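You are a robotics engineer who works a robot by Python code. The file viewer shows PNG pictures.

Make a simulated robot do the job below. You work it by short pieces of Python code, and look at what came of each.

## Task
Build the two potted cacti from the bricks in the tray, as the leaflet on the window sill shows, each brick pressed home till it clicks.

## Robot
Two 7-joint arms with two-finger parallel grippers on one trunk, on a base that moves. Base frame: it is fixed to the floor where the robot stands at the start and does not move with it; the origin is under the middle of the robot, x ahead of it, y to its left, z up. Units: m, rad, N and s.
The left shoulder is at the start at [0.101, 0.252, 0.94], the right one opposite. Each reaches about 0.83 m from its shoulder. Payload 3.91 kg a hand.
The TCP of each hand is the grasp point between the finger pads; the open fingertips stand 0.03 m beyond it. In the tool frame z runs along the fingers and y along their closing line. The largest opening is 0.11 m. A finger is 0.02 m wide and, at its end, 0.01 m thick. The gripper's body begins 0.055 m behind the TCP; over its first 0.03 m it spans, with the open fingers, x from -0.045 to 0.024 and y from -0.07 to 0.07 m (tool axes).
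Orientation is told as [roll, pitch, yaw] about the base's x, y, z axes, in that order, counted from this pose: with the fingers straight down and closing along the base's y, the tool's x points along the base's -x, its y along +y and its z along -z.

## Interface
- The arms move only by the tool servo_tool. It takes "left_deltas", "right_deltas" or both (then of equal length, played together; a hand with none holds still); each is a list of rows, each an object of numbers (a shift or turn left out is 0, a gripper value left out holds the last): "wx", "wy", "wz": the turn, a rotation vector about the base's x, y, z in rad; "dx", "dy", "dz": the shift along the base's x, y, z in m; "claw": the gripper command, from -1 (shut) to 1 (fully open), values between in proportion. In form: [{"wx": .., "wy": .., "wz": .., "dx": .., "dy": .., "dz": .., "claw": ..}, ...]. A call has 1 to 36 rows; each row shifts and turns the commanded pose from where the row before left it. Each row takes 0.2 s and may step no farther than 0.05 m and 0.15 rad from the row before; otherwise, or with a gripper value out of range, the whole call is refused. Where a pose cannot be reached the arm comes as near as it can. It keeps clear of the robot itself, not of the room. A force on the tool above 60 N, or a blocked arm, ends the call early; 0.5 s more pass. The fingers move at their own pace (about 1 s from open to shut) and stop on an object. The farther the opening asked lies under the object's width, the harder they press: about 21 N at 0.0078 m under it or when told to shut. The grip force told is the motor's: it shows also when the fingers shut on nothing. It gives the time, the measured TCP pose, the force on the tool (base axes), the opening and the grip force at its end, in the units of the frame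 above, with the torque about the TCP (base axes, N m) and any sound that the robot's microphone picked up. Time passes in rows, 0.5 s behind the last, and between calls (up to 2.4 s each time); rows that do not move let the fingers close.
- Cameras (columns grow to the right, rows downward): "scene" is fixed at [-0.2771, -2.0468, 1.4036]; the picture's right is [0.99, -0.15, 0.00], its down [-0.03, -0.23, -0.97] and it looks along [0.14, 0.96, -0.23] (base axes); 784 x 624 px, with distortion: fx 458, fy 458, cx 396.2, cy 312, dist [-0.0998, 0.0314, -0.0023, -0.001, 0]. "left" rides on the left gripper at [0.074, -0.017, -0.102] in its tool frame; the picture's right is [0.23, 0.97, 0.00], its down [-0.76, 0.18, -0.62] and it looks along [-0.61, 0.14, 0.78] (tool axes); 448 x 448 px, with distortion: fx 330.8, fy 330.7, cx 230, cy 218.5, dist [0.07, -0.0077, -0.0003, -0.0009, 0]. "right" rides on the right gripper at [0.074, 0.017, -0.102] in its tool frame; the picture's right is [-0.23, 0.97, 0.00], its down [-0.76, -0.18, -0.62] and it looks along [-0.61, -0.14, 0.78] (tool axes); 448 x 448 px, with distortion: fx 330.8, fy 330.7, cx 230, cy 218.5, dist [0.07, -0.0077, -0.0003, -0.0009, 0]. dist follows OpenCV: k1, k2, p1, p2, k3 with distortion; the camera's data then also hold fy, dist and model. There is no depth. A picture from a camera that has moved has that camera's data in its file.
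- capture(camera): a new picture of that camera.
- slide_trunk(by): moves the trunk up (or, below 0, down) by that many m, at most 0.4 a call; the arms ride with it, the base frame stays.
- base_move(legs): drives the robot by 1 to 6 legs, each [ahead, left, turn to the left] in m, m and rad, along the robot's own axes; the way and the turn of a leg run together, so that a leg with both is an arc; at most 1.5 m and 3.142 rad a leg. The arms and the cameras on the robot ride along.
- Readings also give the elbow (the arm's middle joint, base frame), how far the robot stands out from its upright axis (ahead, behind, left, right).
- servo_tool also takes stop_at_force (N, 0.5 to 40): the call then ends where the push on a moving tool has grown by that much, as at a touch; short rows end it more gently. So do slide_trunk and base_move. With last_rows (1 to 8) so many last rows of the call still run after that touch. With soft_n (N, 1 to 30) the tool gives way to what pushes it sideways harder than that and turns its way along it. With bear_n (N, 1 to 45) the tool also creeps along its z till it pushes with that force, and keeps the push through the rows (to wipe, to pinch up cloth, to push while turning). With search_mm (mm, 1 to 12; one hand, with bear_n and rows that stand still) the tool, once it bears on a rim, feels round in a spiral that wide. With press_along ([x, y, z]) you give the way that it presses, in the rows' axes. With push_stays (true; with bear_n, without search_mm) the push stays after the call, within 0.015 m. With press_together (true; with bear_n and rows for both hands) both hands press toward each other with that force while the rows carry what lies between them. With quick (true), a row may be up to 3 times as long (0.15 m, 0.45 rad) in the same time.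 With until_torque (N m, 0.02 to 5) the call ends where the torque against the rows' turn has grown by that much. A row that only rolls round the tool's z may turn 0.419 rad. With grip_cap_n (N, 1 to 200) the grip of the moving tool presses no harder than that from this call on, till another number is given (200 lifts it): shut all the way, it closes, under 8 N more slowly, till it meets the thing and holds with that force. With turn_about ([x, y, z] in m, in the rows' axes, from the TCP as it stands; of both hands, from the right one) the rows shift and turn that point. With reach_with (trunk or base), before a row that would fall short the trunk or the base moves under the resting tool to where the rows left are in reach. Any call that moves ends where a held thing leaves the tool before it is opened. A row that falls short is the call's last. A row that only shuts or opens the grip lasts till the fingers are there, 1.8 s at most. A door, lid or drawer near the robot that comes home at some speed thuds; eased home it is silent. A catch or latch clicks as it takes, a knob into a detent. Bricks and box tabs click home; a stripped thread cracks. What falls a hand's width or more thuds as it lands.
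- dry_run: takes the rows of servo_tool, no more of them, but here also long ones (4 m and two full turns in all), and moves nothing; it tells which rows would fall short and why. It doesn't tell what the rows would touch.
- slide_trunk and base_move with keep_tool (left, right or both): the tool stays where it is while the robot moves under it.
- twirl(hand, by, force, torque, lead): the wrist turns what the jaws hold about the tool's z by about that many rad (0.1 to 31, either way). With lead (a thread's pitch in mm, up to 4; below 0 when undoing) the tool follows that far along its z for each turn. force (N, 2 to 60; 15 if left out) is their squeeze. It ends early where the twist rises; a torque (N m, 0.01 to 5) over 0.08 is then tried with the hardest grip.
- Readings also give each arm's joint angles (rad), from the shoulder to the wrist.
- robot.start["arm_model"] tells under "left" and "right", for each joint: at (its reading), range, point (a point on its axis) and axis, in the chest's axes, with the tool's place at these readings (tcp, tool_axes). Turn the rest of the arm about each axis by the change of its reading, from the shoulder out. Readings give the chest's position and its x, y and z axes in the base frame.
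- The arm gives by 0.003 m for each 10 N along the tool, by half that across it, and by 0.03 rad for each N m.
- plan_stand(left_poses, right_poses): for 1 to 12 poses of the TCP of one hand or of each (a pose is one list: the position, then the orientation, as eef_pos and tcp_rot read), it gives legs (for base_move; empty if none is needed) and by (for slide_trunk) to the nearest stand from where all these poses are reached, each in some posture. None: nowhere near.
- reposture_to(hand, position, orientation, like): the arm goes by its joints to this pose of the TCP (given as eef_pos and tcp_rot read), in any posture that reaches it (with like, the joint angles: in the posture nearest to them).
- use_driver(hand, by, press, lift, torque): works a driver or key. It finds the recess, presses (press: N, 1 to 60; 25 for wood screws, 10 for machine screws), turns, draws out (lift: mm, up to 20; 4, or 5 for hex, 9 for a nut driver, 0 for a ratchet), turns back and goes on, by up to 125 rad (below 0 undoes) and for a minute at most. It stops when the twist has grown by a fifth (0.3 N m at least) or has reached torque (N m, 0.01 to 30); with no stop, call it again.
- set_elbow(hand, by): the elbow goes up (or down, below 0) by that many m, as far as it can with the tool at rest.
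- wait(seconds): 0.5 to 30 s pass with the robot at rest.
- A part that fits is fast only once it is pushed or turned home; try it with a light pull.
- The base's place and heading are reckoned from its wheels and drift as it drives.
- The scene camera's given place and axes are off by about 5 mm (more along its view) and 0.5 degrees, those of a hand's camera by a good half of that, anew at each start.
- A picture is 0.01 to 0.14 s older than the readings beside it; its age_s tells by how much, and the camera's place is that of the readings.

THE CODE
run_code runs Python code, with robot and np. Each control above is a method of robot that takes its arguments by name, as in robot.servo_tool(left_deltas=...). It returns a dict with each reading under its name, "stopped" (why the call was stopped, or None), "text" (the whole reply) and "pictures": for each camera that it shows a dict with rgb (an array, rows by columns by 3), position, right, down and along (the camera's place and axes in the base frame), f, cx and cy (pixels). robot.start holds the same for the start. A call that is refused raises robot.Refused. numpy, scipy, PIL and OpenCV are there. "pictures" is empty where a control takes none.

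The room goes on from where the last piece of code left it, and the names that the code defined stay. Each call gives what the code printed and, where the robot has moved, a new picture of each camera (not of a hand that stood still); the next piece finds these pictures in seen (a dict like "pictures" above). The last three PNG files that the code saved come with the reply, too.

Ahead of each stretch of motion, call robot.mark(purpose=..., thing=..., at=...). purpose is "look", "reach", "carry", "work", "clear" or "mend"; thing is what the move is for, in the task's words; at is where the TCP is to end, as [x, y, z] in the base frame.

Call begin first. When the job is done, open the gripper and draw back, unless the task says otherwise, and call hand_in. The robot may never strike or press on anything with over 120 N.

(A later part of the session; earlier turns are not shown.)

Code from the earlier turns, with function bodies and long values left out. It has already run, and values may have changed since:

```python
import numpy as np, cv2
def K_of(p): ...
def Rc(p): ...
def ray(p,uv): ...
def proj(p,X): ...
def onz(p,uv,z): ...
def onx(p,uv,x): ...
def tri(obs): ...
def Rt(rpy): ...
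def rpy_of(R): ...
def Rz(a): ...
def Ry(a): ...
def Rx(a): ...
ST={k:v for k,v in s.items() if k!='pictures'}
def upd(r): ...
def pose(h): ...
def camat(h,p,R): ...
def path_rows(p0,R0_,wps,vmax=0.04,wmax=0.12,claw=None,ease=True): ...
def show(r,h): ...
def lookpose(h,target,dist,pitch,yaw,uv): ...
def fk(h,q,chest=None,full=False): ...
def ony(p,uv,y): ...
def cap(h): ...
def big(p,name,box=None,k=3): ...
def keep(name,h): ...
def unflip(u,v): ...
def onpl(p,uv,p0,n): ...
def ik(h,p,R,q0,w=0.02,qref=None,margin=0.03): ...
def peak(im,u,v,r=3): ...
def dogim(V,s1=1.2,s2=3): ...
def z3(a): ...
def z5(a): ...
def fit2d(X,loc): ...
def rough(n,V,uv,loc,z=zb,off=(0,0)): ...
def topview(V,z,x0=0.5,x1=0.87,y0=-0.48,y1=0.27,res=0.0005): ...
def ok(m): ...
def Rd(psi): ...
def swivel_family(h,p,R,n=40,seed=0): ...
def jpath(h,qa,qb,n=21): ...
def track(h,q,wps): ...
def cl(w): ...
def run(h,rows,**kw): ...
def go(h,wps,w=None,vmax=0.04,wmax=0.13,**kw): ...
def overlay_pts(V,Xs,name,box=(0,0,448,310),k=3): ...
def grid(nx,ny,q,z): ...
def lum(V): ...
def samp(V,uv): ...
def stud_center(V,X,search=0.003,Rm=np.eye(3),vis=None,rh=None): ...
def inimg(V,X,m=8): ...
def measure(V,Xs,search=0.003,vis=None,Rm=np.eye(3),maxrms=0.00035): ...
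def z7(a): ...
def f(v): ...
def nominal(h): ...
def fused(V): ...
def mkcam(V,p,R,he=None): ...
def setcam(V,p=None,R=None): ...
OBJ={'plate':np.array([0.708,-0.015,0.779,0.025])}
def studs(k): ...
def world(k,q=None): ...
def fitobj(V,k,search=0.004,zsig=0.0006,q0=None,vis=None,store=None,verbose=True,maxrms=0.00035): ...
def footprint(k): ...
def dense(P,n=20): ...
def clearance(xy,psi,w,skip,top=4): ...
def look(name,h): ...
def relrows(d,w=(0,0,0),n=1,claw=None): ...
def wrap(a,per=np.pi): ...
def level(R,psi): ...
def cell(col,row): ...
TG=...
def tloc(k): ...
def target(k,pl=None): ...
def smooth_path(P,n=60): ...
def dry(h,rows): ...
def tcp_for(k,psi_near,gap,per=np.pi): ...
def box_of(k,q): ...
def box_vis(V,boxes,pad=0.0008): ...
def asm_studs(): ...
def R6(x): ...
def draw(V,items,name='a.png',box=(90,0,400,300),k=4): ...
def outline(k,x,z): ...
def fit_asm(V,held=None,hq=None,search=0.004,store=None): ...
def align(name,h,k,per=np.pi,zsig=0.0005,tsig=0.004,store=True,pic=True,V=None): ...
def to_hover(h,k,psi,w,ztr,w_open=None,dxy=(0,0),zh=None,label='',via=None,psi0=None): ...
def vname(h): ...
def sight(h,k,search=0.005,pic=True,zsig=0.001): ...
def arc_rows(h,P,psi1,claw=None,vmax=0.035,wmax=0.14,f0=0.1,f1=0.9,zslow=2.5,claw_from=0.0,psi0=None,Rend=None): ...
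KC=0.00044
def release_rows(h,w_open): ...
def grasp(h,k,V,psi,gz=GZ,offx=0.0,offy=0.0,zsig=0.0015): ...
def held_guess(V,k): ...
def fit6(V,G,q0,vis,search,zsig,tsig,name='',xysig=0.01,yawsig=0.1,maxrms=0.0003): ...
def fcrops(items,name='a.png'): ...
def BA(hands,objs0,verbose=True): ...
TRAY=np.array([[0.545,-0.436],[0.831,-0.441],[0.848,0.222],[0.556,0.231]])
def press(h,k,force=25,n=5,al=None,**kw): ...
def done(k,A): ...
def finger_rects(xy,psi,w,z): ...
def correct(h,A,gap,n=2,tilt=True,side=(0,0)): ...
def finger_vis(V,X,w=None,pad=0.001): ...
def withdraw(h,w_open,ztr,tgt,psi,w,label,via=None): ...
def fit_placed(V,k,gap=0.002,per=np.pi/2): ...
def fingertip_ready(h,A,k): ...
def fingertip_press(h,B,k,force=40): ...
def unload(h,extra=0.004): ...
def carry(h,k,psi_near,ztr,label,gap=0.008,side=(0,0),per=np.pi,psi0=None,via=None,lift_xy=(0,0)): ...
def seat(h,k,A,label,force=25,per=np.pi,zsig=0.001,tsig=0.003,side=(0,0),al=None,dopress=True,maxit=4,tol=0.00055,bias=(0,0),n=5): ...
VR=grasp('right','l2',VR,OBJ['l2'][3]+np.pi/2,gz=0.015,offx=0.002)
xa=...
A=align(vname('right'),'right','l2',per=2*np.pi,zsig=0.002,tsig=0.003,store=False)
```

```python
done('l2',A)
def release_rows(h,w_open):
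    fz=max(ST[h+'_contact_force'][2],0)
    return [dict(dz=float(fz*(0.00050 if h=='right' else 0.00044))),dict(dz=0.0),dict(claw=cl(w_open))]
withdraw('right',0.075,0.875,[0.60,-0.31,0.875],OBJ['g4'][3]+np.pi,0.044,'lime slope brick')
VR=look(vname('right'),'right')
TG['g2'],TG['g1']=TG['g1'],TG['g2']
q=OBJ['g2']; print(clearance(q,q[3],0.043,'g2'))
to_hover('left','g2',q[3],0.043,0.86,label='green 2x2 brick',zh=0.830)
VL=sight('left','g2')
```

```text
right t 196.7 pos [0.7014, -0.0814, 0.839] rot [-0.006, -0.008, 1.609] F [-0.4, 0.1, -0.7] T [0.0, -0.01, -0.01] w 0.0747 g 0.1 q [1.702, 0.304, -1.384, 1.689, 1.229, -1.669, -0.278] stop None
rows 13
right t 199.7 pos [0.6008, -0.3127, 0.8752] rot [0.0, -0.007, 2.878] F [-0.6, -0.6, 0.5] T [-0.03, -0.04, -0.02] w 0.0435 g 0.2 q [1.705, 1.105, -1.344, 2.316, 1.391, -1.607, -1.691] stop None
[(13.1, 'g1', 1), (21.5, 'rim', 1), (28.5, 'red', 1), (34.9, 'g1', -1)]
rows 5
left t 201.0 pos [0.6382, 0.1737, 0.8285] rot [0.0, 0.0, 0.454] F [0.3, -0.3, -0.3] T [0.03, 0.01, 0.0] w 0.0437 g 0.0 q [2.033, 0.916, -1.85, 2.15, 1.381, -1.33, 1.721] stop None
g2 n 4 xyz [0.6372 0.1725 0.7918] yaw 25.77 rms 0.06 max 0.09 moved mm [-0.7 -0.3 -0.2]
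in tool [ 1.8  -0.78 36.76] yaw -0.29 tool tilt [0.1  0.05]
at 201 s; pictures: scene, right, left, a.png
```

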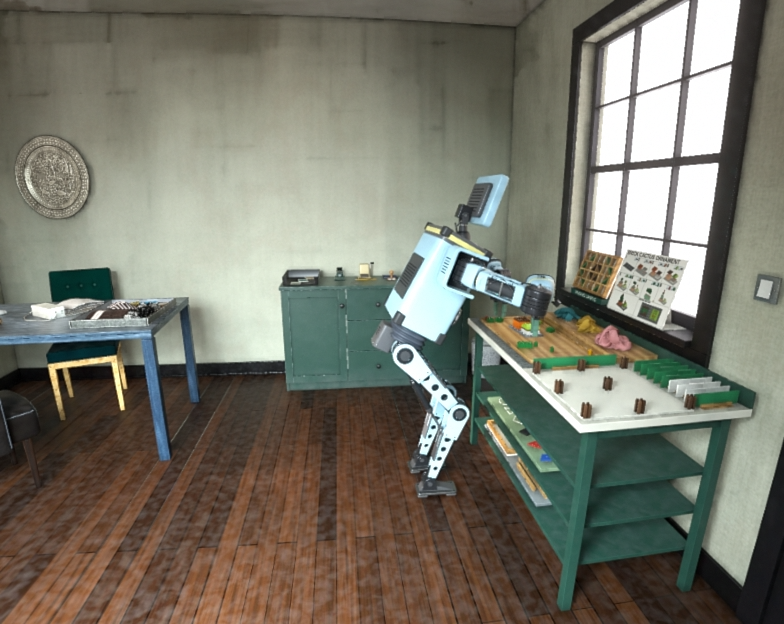

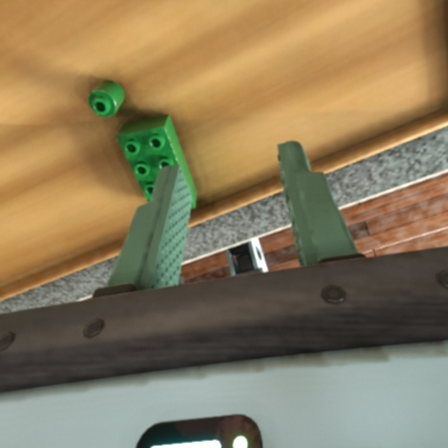

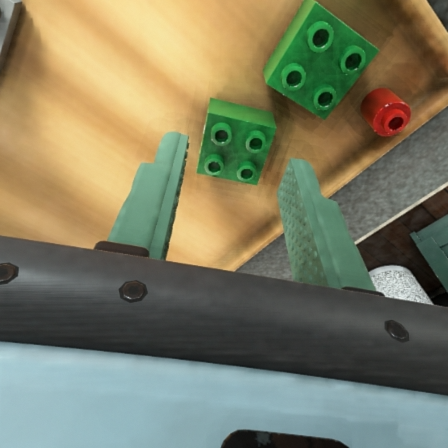

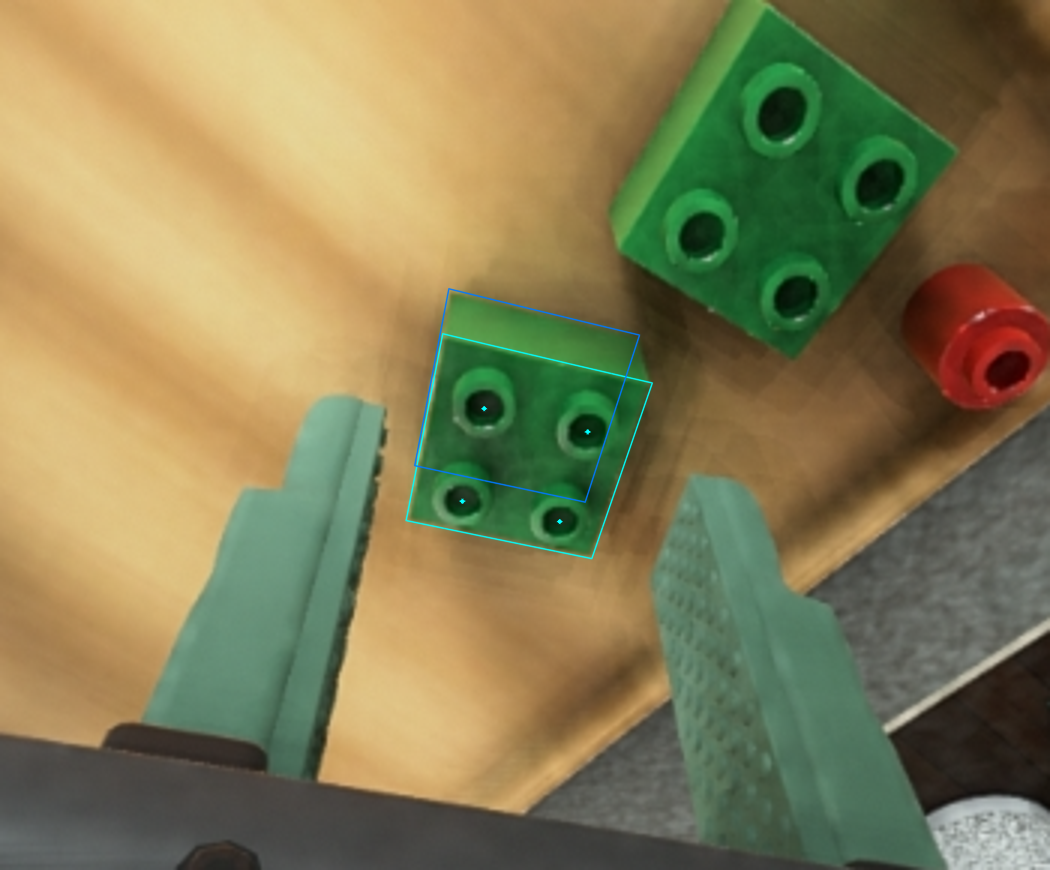

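```python
VL=grasp('left','g2',VL,OBJ['g2'][3])
if VL is not None:
    carry('left','g2',0,0.88,'green 2x2 brick',gap=0.0085,per=np.pi/2)
    A=align(vname('left'),'left','g2',per=np.pi/2,zsig=0.0005,tsig=0.003,store=False)
```

```text
step [ -1.3  -1.4 -21.8] [-0.07 -0.09 -0.29]
left t 202.4 pos [0.6373, 0.1733, 0.8069] rot [0.002, 0.0, 0.454] F [-0.5, -0.6, 0.6] T [-0.01, 0.0, -0.02] w 0.0437 g 0.2 q [1.988, 0.904, -1.866, 2.133, 1.328, -1.299, 1.728] stop None
left t 202.9 pos [0.6374, 0.1732, 0.8069] rot [0.004, 0.002, 0.456] F [0.9, -0.5, -0.1] T [-0.04, 0.01, 0.02] w 0.0304 g 21.2 q [1.986, 0.904, -1.866, 2.133, 1.328, -1.299, 1.728] stop None
g2 n 4 xyz [0.6377 0.1738 0.7924] yaw 25.94 rms 0.06 max 0.09 moved mm [ 0.1 -0.  -0.1]
in hand [-0.1  -0.07 15.15] -0.19
rows 12 to [0.6974 0.0273 0.8668] 2.3
left t 205.6 pos [0.7001, 0.0276, 0.8668] rot [0.001, -0.004, 0.04] F [1.0, 0.2, 0.4] T [-0.01, 0.0, -0.01] w 0.0304 g 21.2 q [2.059, 0.445, -1.752, 1.803, 1.52, -1.391, 1.408] stop None
g2 n 4 xyz [0.7    0.0271 0.8522] yaw 2.49 tilt [ 0.03 -0.12] rms 0.2 max 0.28 d mm [0.1 0.  0.1]
asm n 25 xyz [ 0.7    -0.0217  0.7797] yaw 1.96 tilt [ 0.11 -0.01] rms 0.22 max 0.45 d mm [ 0.7 -1.   0.5]
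OFFSET mm [1.73 0.83 8.38] yaw deg 0.54 tilt deg [-0.08 -0.11]
in tool [-0.2  -0.05 15.1 ] tool tilt [ 0.04 -0.23]
at 206 s; pictures: scene, left, a.png
```

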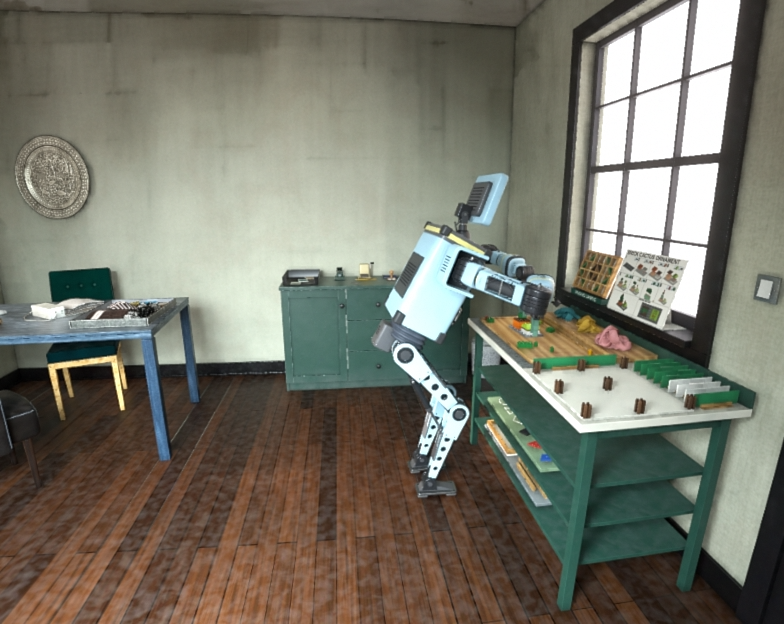

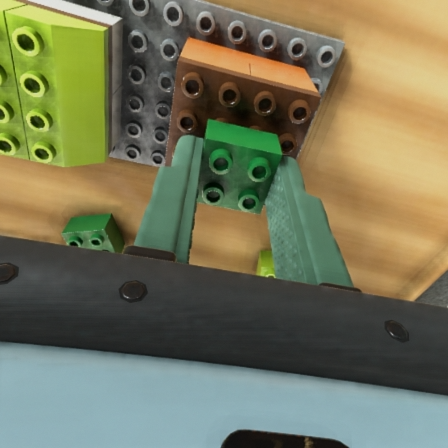

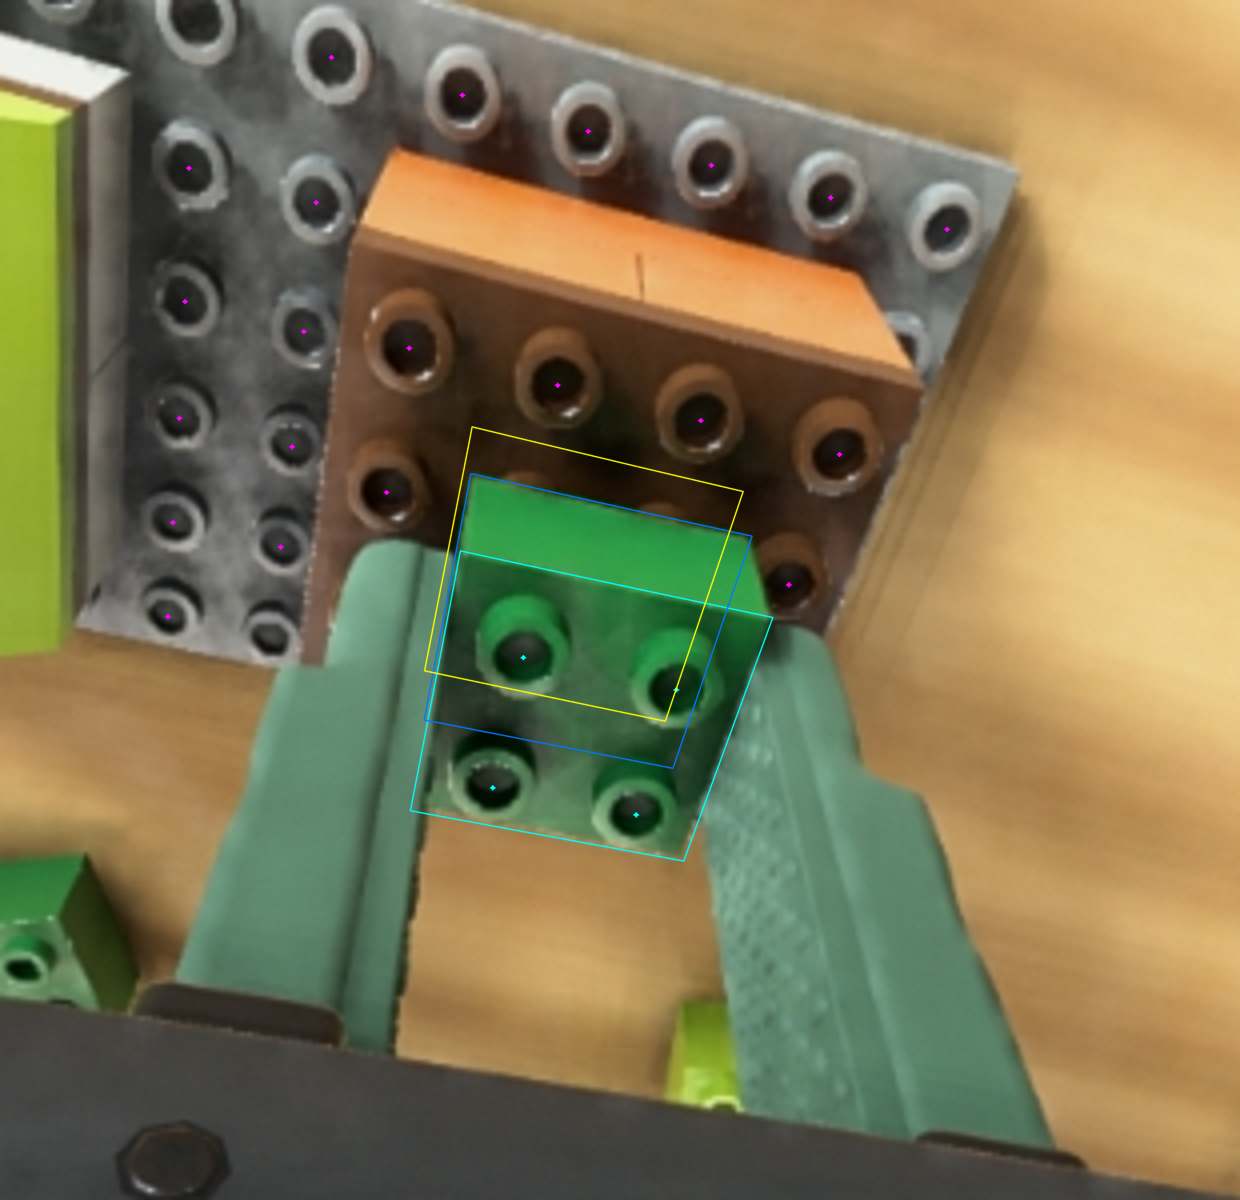

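```python
OBJ['plate']=np.r_[A['xa'][:2],0.7792,A['xa'][3]]
A=seat('left','g2',A,'green 2x2 brick',per=np.pi/2,zsig=0.0005,force=19)
```

```text
step mm [-1.7  -0.89 -4.28]
left t 206.6 pos [0.6952, 0.0254, 0.8628] rot [0.0, -0.005, 0.029] F [-0.9, -0.7, -0.5] T [0.0, 0.01, -0.03] w 0.0304 g 20.9 q [2.053, 0.44, -1.756, 1.812, 1.511, -1.388, 1.412] stop None
g2 n 4 xyz [0.6964 0.0257 0.848 ] yaw 1.96 tilt [ 0.02 -0.13] rms 0.21 max 0.31 d mm [0.1 0.  0.1]
asm n 24 xyz [ 0.6996 -0.0208  0.779 ] yaw 1.88 tilt [-0.06 -0.04] rms 0.23 max 0.56 d mm [-0.4  0.9 -0.2]
OFFSET mm [-1.6  -1.52  5.04] yaw deg 0.08 tilt deg [ 0.08 -0.08]
in tool [-0.19 -0.06 15.09] tool tilt [-0.04 -0.26]
step mm [ 1.32  1.34 -1.24]
left t 207.4 pos [0.6977, 0.0273, 0.8617] rot [-0.002, -0.005, 0.03] F [0.1, -0.1, 1.3] T [-0.01, -0.01, 0.0] w 0.0304 g 20.8 q [2.051, 0.443, -1.756, 1.808, 1.508, -1.386, 1.407] stop None
g2 n 4 xyz [0.6981 0.0276 0.8468] yaw 2.04 tilt [ 0.03 -0.12] rms 0.2 max 0.27 d mm [0.1 0.  0.1]
asm n 24 xyz [ 0.6996 -0.0205  0.779 ] yaw 1.92 tilt [-0.04 -0.02] rms 0.18 max 0.34 d mm [-0.4  1.2 -0.2]
OFFSET mm [0.13 0.1  3.77] yaw deg 0.12 tilt deg [ 0.07 -0.1 ]
in tool [-0.18 -0.06 15.07] tool tilt [-0.06 -0.2 ]
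left t 208.5 pos [0.6978, 0.0263, 0.8585] rot [0.002, -0.005, 0.03] F [-2.1, 3.7, 20.2] T [0.15, 0.14, -0.01] w 0.0304 g 21.1 q [2.04, 0.44, -1.758, 1.799, 1.501, -1.384, 1.405] stop None
  >> heard: click
g2 n 4 xyz [0.698  0.0267 0.8432] yaw 1.99 tilt [ 0.03 -0.12] rms 0.2 max 0.3 d mm [0.1 0.  0.1]
asm n 23 xyz [ 0.6996 -0.0212  0.779 ] yaw 1.93 tilt [ 0.01 -0.01] rms 0.2 max 0.32 d mm [-0.4  0.5 -0.2]
OFFSET mm [ 0.13 -0.02  0.16] yaw deg 0.07 tilt deg [ 0.03 -0.11]
in tool [-0.18 -0.05 15.04] tool tilt [ 0.1  -0.27]
at 209 s; pictures: scene, left, a.png
```

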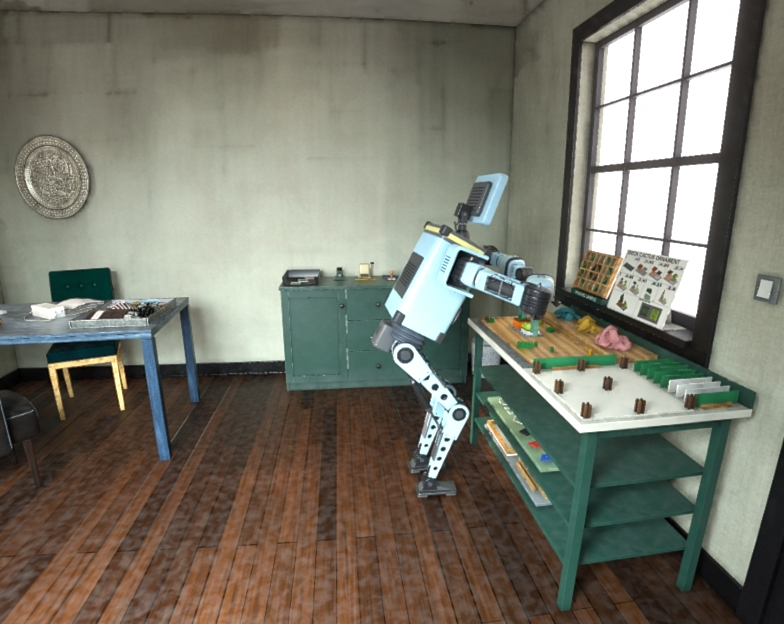

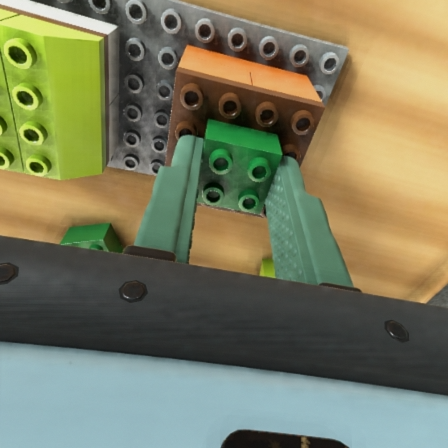

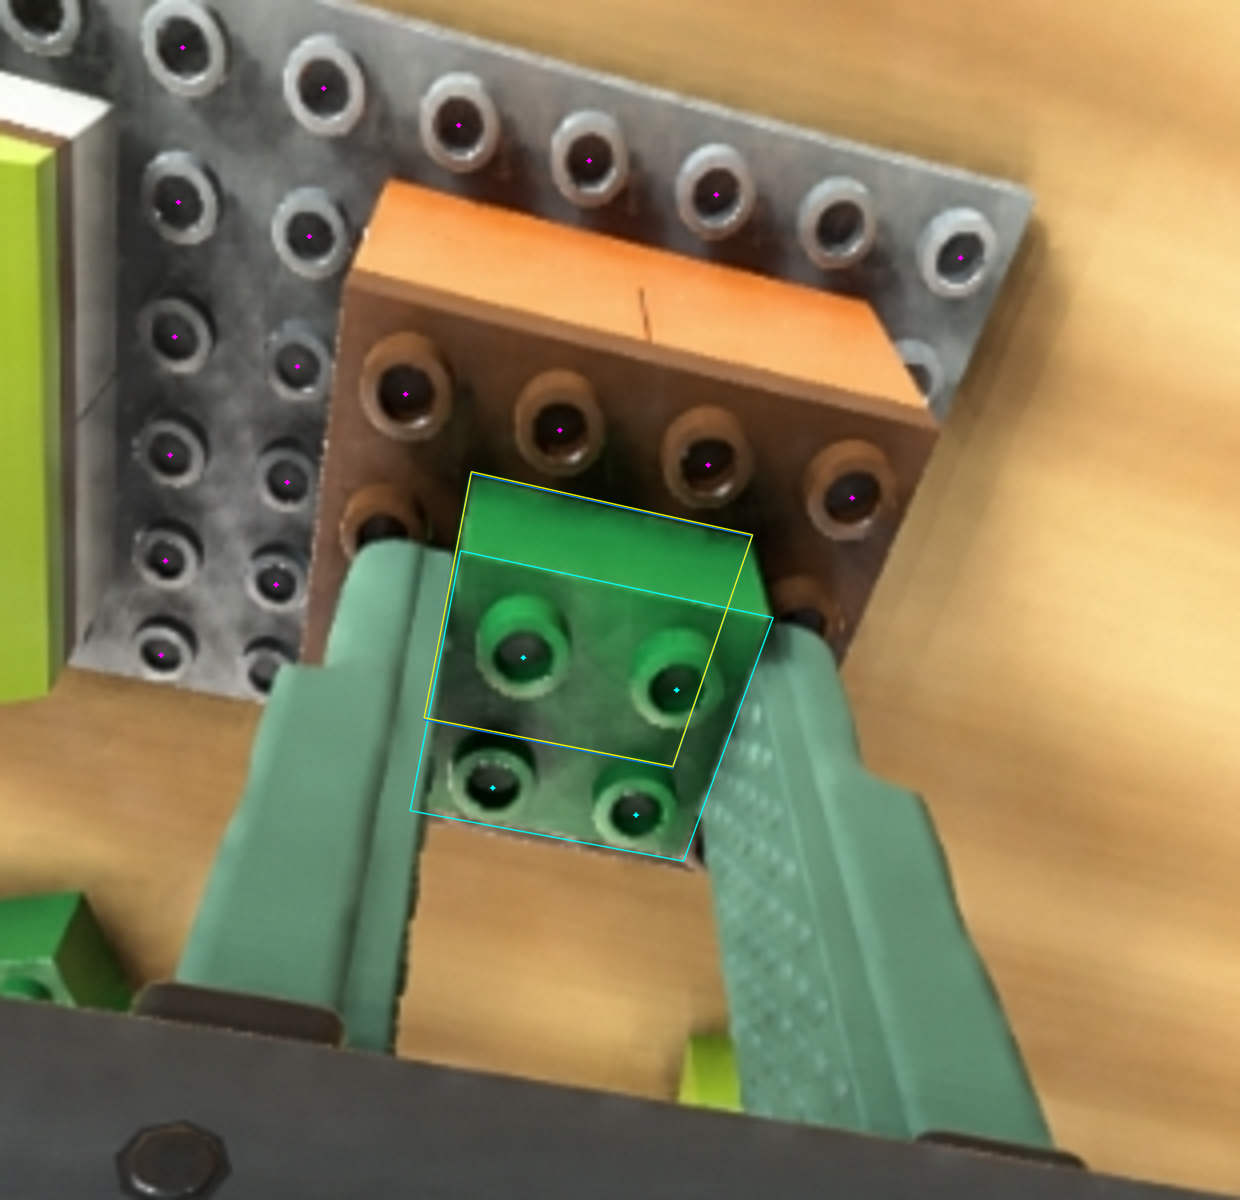

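```python
done('g2',A)
q=OBJ['lime']; print(clearance(q,q[3],0.042,'lime'))
to_hover('left','lime',q[3],0.042,0.888,w_open=0.043,label='lime 2x2 brick',zh=0.830,via=[[0.77,0.07,0.885]])
VL=sight('left','lime',pic=False); q=OBJ['lime']
draw(VL,[('ln',outline('lime',q,'bot'),(0,120,255))]+[('ln',F,(255,255,0)) for F in finger_rects(q,q[3],0.042,0.78)]+[('ln',np.c_[np.linspace(TRAY[1],TRAY[2],80)[50:],np.full(30,0.78)],(255,0,255))],box=(60,0,448,290),k=3)
```

```text
[(8.0, 'rim', -1), (19.3, 'rim', 1), (69.0, 'plate', -1), (73.8, 'plate', 1)]
left t 209.5 pos [0.6978, 0.0269, 0.8596] rot [-0.007, 0.0, 0.033] F [-0.6, -0.4, -0.7] T [0.02, 0.0, 0.03] w 0.0426 g 0.0 q [2.039, 0.449, -1.751, 1.805, 1.504, -1.384, 1.4] stop None
rows 9
left t 211.7 pos [0.821, 0.1004, 0.8303] rot [0.004, 0.003, 0.178] F [-0.5, -0.2, 1.1] T [-0.01, -0.01, -0.02] w 0.0426 g 0.1 q [1.974, 0.431, -1.726, 1.302, 1.541, -1.367, 1.063] stop None
lime n 4 xyz [0.8194 0.0995 0.7925] yaw 11.41 rms 0.06 max 0.09 moved mm [-0.3  0.4  0.5]
in tool [ 2.23 -0.99 38.08] yaw 1.25 tool tilt [0.26 0.18]
at 212 s; pictures: scene, left, a.png
```

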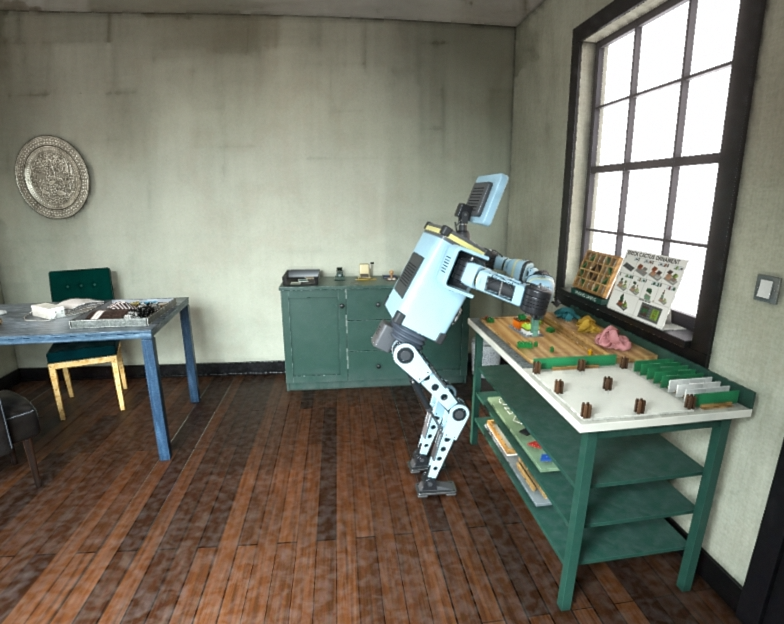

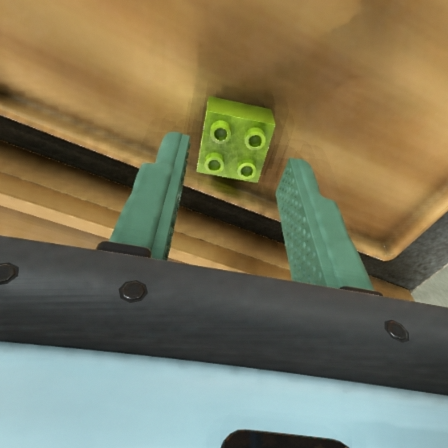

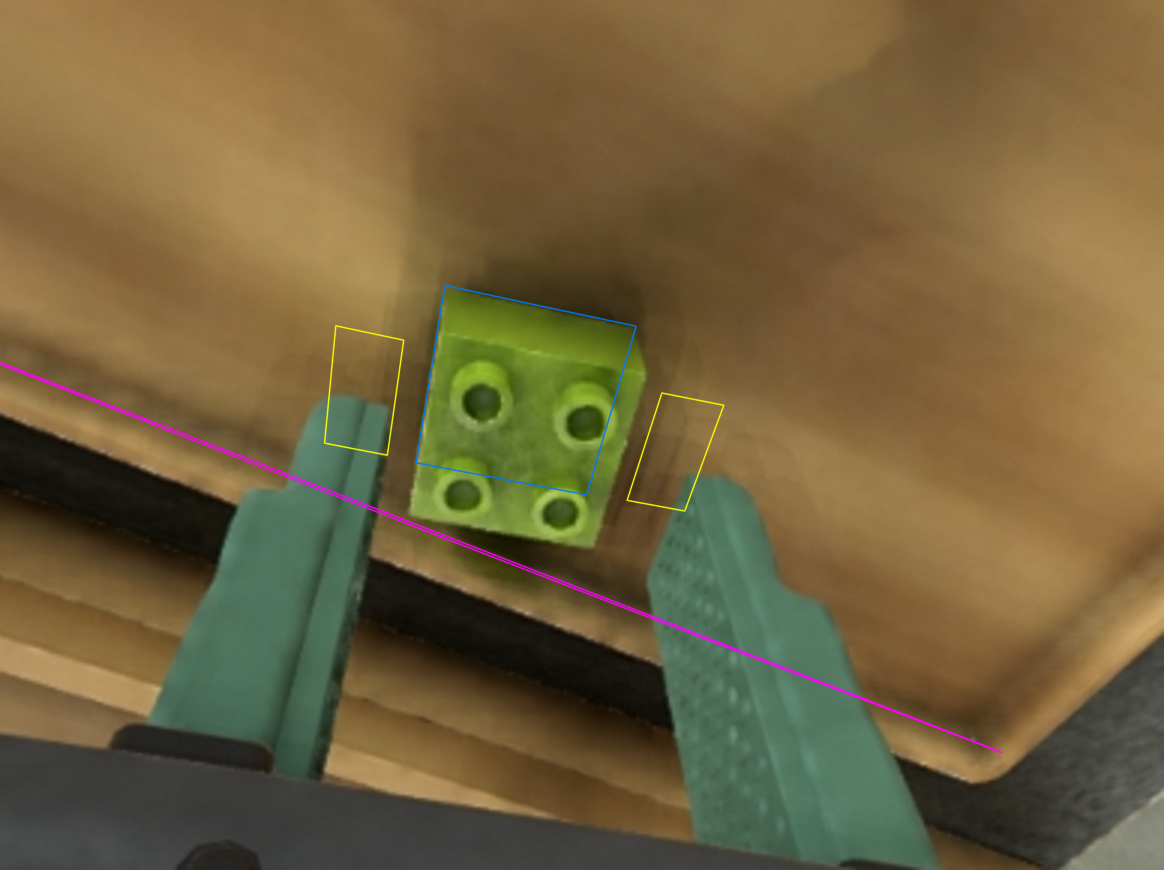

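```python
VL=grasp('left','lime',VL,OBJ['lime'][3])
if VL is not None:
    carry('left','lime',0,0.89,'lime 2x2 brick',gap=0.0085,per=np.pi/2)
    A=align(vname('left'),'left','lime',per=np.pi/2,zsig=0.0005,tsig=0.003,store=False)
```

```text
step [ -2.2  -1.2 -23.1] [-0.22 -0.23  1.25]
left t 213.0 pos [0.8185, 0.0972, 0.8048] rot [0.005, -0.002, 0.199] F [-0.7, -0.1, -0.7] T [-0.01, -0.02, -0.02] w 0.0426 g 0.1 q [1.941, 0.419, -1.759, 1.292, 1.524, -1.312, 1.093] stop None
left t 214.0 pos [0.8185, 0.0971, 0.8049] rot [0.005, -0.003, 0.2] F [-0.1, 0.5, -0.3] T [-0.03, 0.01, -0.02] w 0.0306 g 20.6 q [1.941, 0.419, -1.758, 1.292, 1.522, -1.314, 1.096] stop None
lime n 4 xyz [0.8203 0.0979 0.7914] yaw 11.5 rms 0.11 max 0.21 moved mm [1.8 0.3 1.5]
in hand [-1.77 -0.08 13.5 ] -0.03
rows 15 to [ 0.6994 -0.0692  0.8652] 2.0
left t 217.5 pos [0.6987, -0.0688, 0.8672] rot [-0.009, -0.001, 0.043] F [0.3, -0.1, 1.1] T [-0.02, 0.0, 0.0] w 0.0306 g 21.6 q [2.047, 0.175, -1.724, 1.606, 1.545, -1.403, 1.482] stop None
lime n 4 xyz [ 0.7008 -0.0689  0.8533] yaw 2.79 tilt [-0.05 -0.04] rms 0.11 max 0.11 d mm [ 0.3  0.1 -0.3]
asm n 28 xyz [ 0.6998 -0.0202  0.7796] yaw 1.66 tilt [-0.07  0.03] rms 0.2 max 0.34 d mm [0.2 1.  0.4]
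OFFSET mm [-0.44 -0.78  9.67] yaw deg 1.13 tilt deg [ 0.02 -0.07]
in tool [-2.05 -0.04 13.83] tool tilt [-0.55 -0.06]
at 217 s; pictures: scene, left, a.png
```

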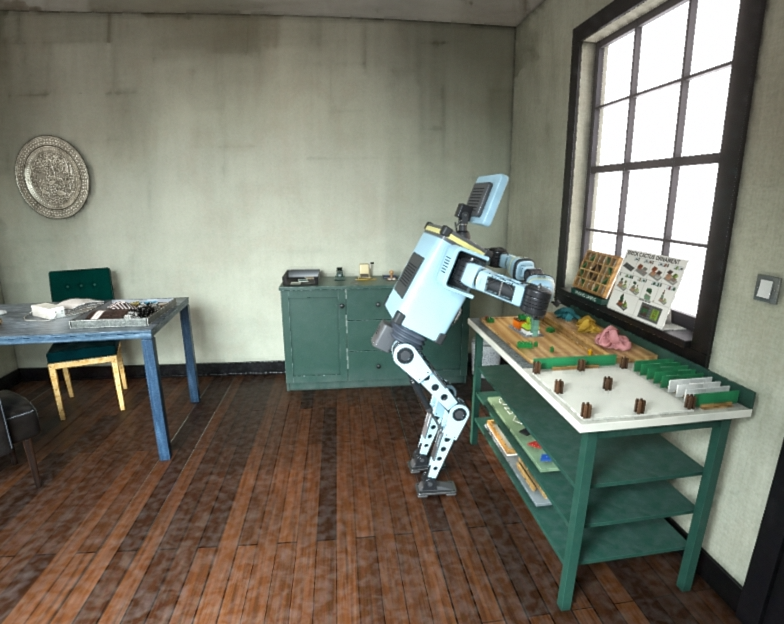

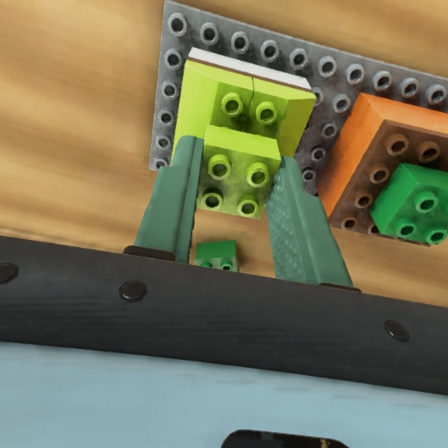

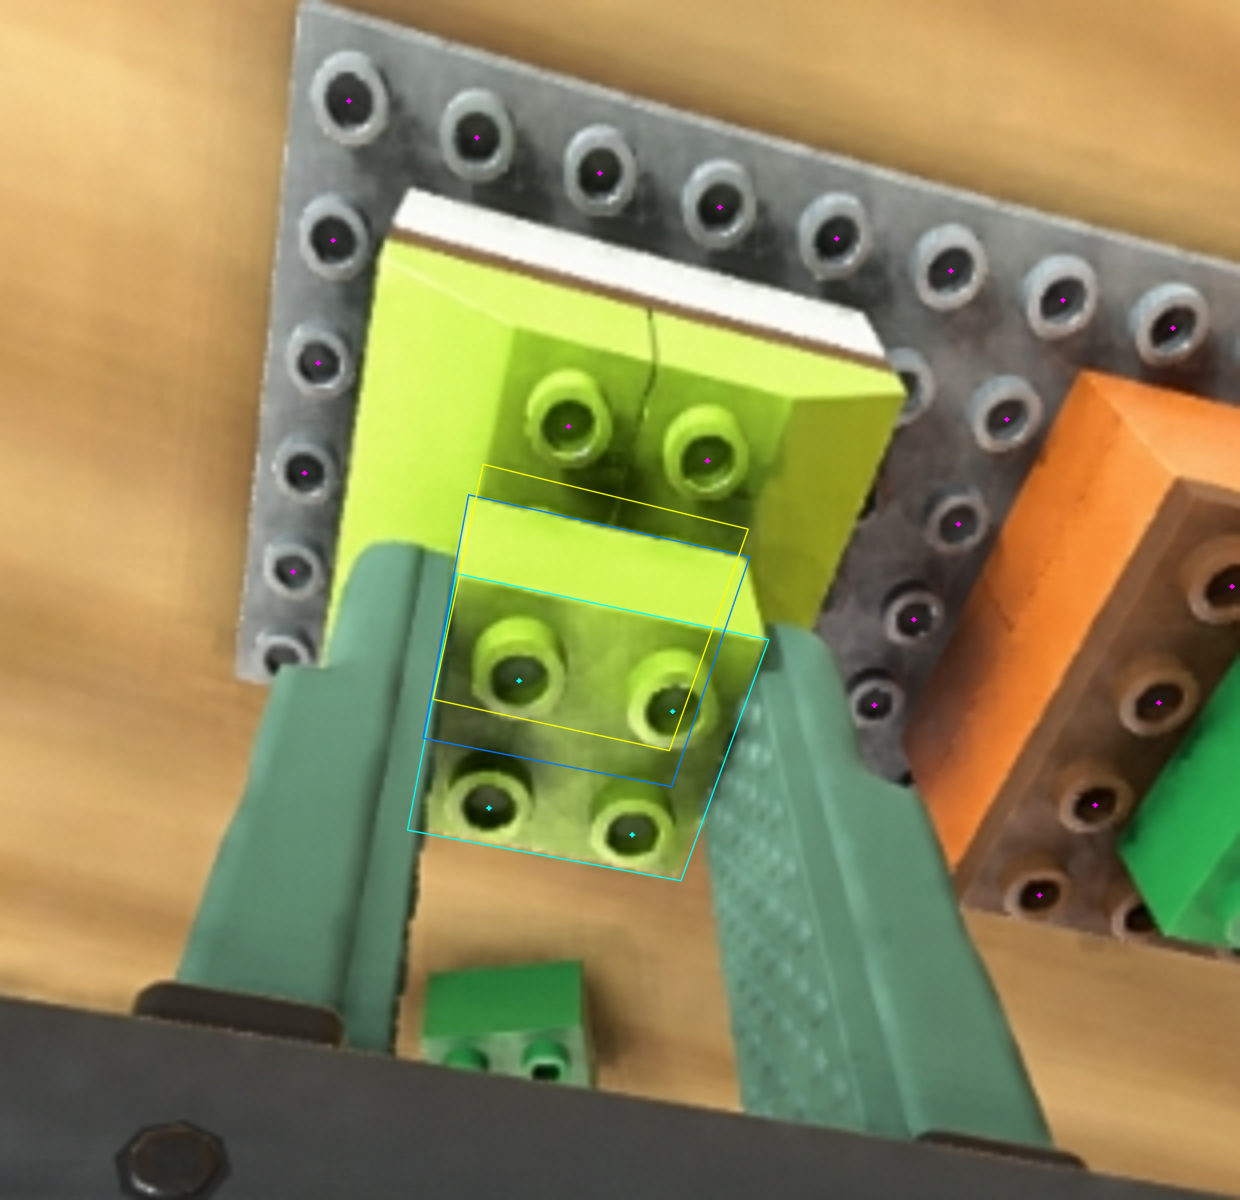

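```python
def seat(h,k,A,label,force=25,per=np.pi,zsig=0.001,tsig=0.003,side=(0,0),al=None,dopress=True,maxit=4,tol=0.00055,bias=(0,0),n=5):
    al=al or (lambda pic=False:align(vname(h),h,k,per=per,zsig=zsig,tsig=tsig,store=False,pic=pic))
    home=A['V']['tcp'][0]-A['d']
    robot.mark(purpose='work',thing=label+', pressed home',at=[float(v) for v in home])
    def good(A):
        d=A['d']; e=np.linalg.norm(d[:2]-bias); return (d[2]<3.2e-3 and e<0.0008) or (e<tol and d[2]<0.0053)
    for it in range(maxit):
        if good(A): break
        d=A['d']; F=ST[h+'_contact_force'][2]; lat=np.r_[-d[:2]+bias,0]
        if d[2]>0.0056:
            R=A['V']['tcp'][1]; w=level(R,rpy_of(R)[2])*0.6*(it==0); w[2]=-A['dyaw']*0.85
            lat[:2]+=side; lat-=np.cross(w*[1,1,0],[0,0,-0.016]); dz=0.0041-d[2]
            rows=relrows(lat*0.6+[0,0,dz*0.35],w*0.6)+relrows(lat*0.4+[0,0,dz*0.35],w*0.4)+relrows([0,0,dz*0.2])+relrows([0,0,dz*0.1])
        else:
            w=np.array([0,0,-A['dyaw']*0.6*(abs(A['dyaw'])>0.005)]); dz=(0.0038-d[2]) if F<1.5 else (F-1.0)*KC
            lat*=0.85; rows=relrows(lat*0.5+[0,0,max(dz,0)+min(dz,0)*0.5],w)+relrows(lat*0.5+[0,0,min(dz,0)*0.5])
        print('step mm',np.round((lat+[0,0,dz])*1e3,2))
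        r=run(h,rows); A=al()
        if r[h+'_contact_force'][2]>10: print('HARD TOUCH'); return A
    if not good(A) or not dopress: print('not pressed'); return A
    r=run(h,[dict(dz=0.0)]*n,bear_n=force,press_along=[0,0,-1])
    A=al(True); A['click']='click' in r['text']
    return A
OBJ['plate']=np.r_[A['xa'][:2],0.7792,A['xa'][3]]
A=seat('left','lime',A,'lime 2x2 brick',per=np.pi/2,zsig=0.0005,force=20)
```

```text
step mm [ 0.43  0.7  -5.57]
left t 218.4 pos [0.6984, -0.0683, 0.8613] rot [-0.001, -0.003, 0.024] F [-1.0, -0.4, 0.0] T [-0.01, -0.02, -0.02] w 0.0306 g 20.9 q [2.04, 0.173, -1.733, 1.604, 1.534, -1.403, 1.463] stop None
lime n 4 xyz [ 0.7007 -0.0681  0.8477] yaw 1.65 tilt [-0.01 -0.06] rms 0.1 max 0.14 d mm [ 0.2  0.  -0.2]
asm n 24 xyz [ 0.6997 -0.0211  0.7793] yaw 1.67 tilt [-0.13  0.01] rms 0.19 max 0.35 d mm [-0.1 -0.9  0.1]
OFFSET mm [-0.31  0.87  4.26] yaw deg -0.02 tilt deg [ 0.12 -0.07]
in tool [-1.98 -0.05 13.72] tool tilt [-0.06 -0.15]
step mm [ 0.28 -0.73 -0.46]
left t 218.9 pos [0.6998, -0.0683, 0.8605] rot [-0.001, -0.003, 0.024] F [0.2, -0.5, -0.4] T [0.01, -0.01, 0.08] w 0.0306 g 21.0 q [2.039, 0.169, -1.733, 1.597, 1.534, -1.403, 1.461] stop None
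lime n 4 xyz [ 0.7014 -0.0685  0.8466] yaw 1.65 tilt [-0.01 -0.05] rms 0.09 max 0.13 d mm [ 0.2  0.1 -0.3]
asm n 26 xyz [ 0.6998 -0.0208  0.7791] yaw 1.74 tilt [-0.02  0.03] rms 0.25 max 0.53 d mm [-0.  -0.6 -0.1]
OFFSET mm [0.22 0.24 3.47] yaw deg -0.09 tilt deg [ 0.02 -0.08]
in tool [-2.   -0.03 13.75] tool tilt [-0.03 -0.13]
left t 220.1 pos [0.6986, -0.0689, 0.8569] rot [0.0, -0.005, 0.028] F [-1.7, 3.0, 19.0] T [0.14, 0.12, 0.06] w 0.0306 g 20.2 q [2.028, 0.166, -1.735, 1.587, 1.525, -1.401, 1.459] stop None
  >> heard: click
lime n 4 xyz [ 0.7016 -0.0695  0.8431] yaw 1.81 tilt [ 0.01 -0.08] rms 0.13 max 0.17 d mm [ 0.2  0.  -0.2]
asm n 26 xyz [ 0.7    -0.0218  0.7793] yaw 1.71 tilt [-0.04  0.  ] rms 0.22 max 0.46 d mm [ 0.2 -1.6  0.1]
OFFSET mm [ 0.2   0.25 -0.25] yaw deg 0.1 tilt deg [ 0.04 -0.09]
in tool [-1.94 -0.04 13.67] tool tilt [-0.03 -0.25]
at 220 s; pictures: scene, left, a.png
```

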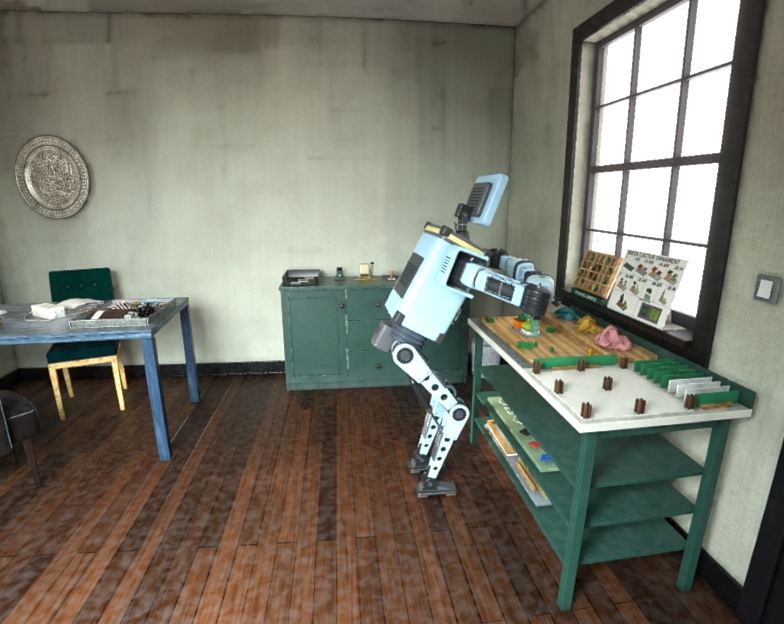

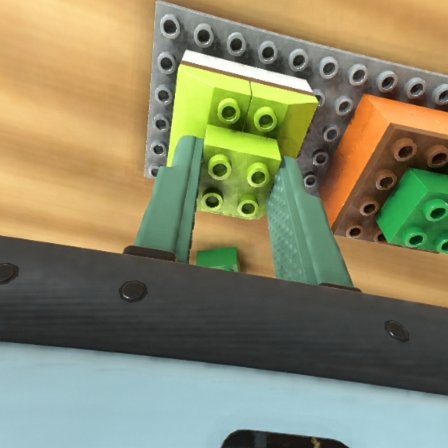

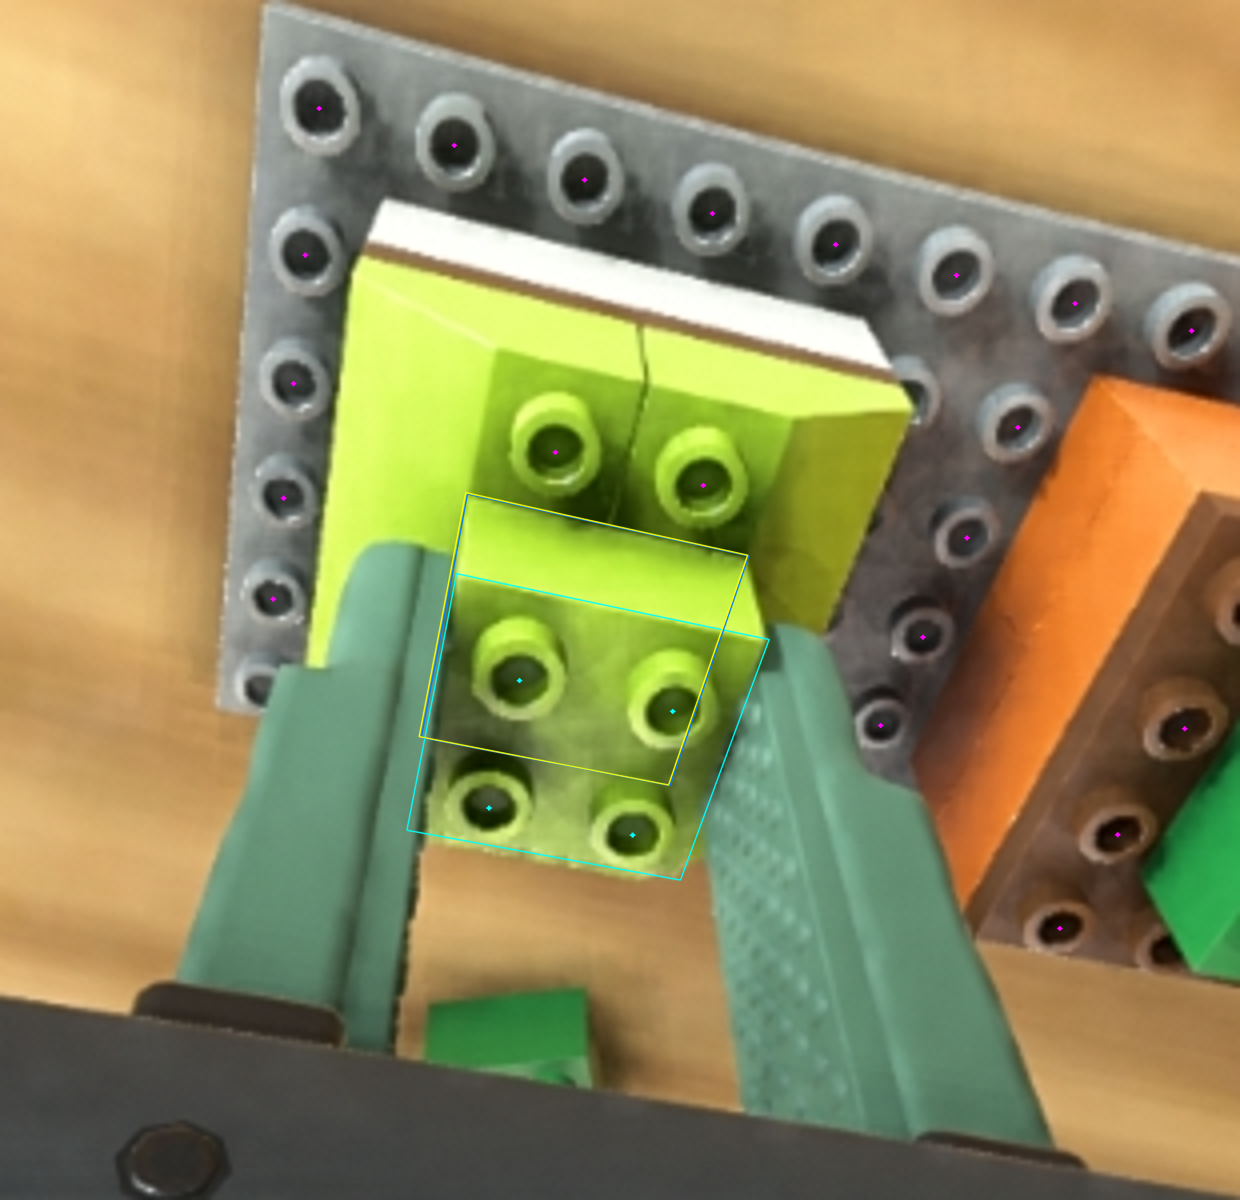

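```python
done('lime',A)
TG['g3'],TG['g1']=TG['g1'],TG['g3']; print(TG['g3'],TG['g1'],TG['g2'])
q=OBJ['g3']; print(clearance(q,q[3],0.041,'g3'))
to_hover('left','g3',q[3],0.041,0.888,w_open=0.043,label='green 2x2 brick',zh=0.830,via=[[0.775,-0.057,0.885]],dxy=(-0.002,-0.0007))
VL=sight('left','g3',pic=False); q=OBJ['g3']
draw(VL,[('ln',outline('g3',q,'bot'),(0,120,255))]+[('ln',F,(255,255,0)) for F in finger_rects(q,q[3],0.041,0.78)]+[('ln',np.c_[np.linspace(TRAY[1],TRAY[2],80)[35:62],np.full(27,0.78)],(255,0,255))],box=(60,0,448,290),k=3)
```

```text
(2.5, 2.5, 0.10239999999999999, 0) (2.5, 2.5, 0.1216, 0) (2.5, 2.5, 0.064, 0)
[(-2.9, 'rim', -1), (19.0, 'rim', 1), (50.7, 'plate', 1), (69.9, 'plate', -1)]
left t 221.0 pos [0.7001, -0.0686, 0.8563] rot [0.001, -0.006, 0.023] F [-0.3, -0.4, 0.2] T [-0.03, 0.01, 0.0] w 0.0426 g 0.1 q [2.026, 0.166, -1.733, 1.59, 1.522, -1.401, 1.461] stop None
rows 9
left t 223.1 pos [0.8175, -0.0504, 0.8298] rot [-0.001, 0.003, 0.404] F [0.1, 0.2, -0.3] T [-0.03, -0.01, -0.01] w 0.0407 g 0.0 q [1.951, 0.045, -1.705, 1.018, 1.548, -1.391, 1.389] stop None
g3 n 4 xyz [ 0.8201 -0.0481  0.7921] yaw 22.79 rms 0.08 max 0.14 moved mm [-0.9  0.5  0.1]
in tool [-3.65  0.25 37.21] yaw -0.35 tool tilt [-0.05  0.23]
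at 223 s; pictures: scene, left, a.png
```

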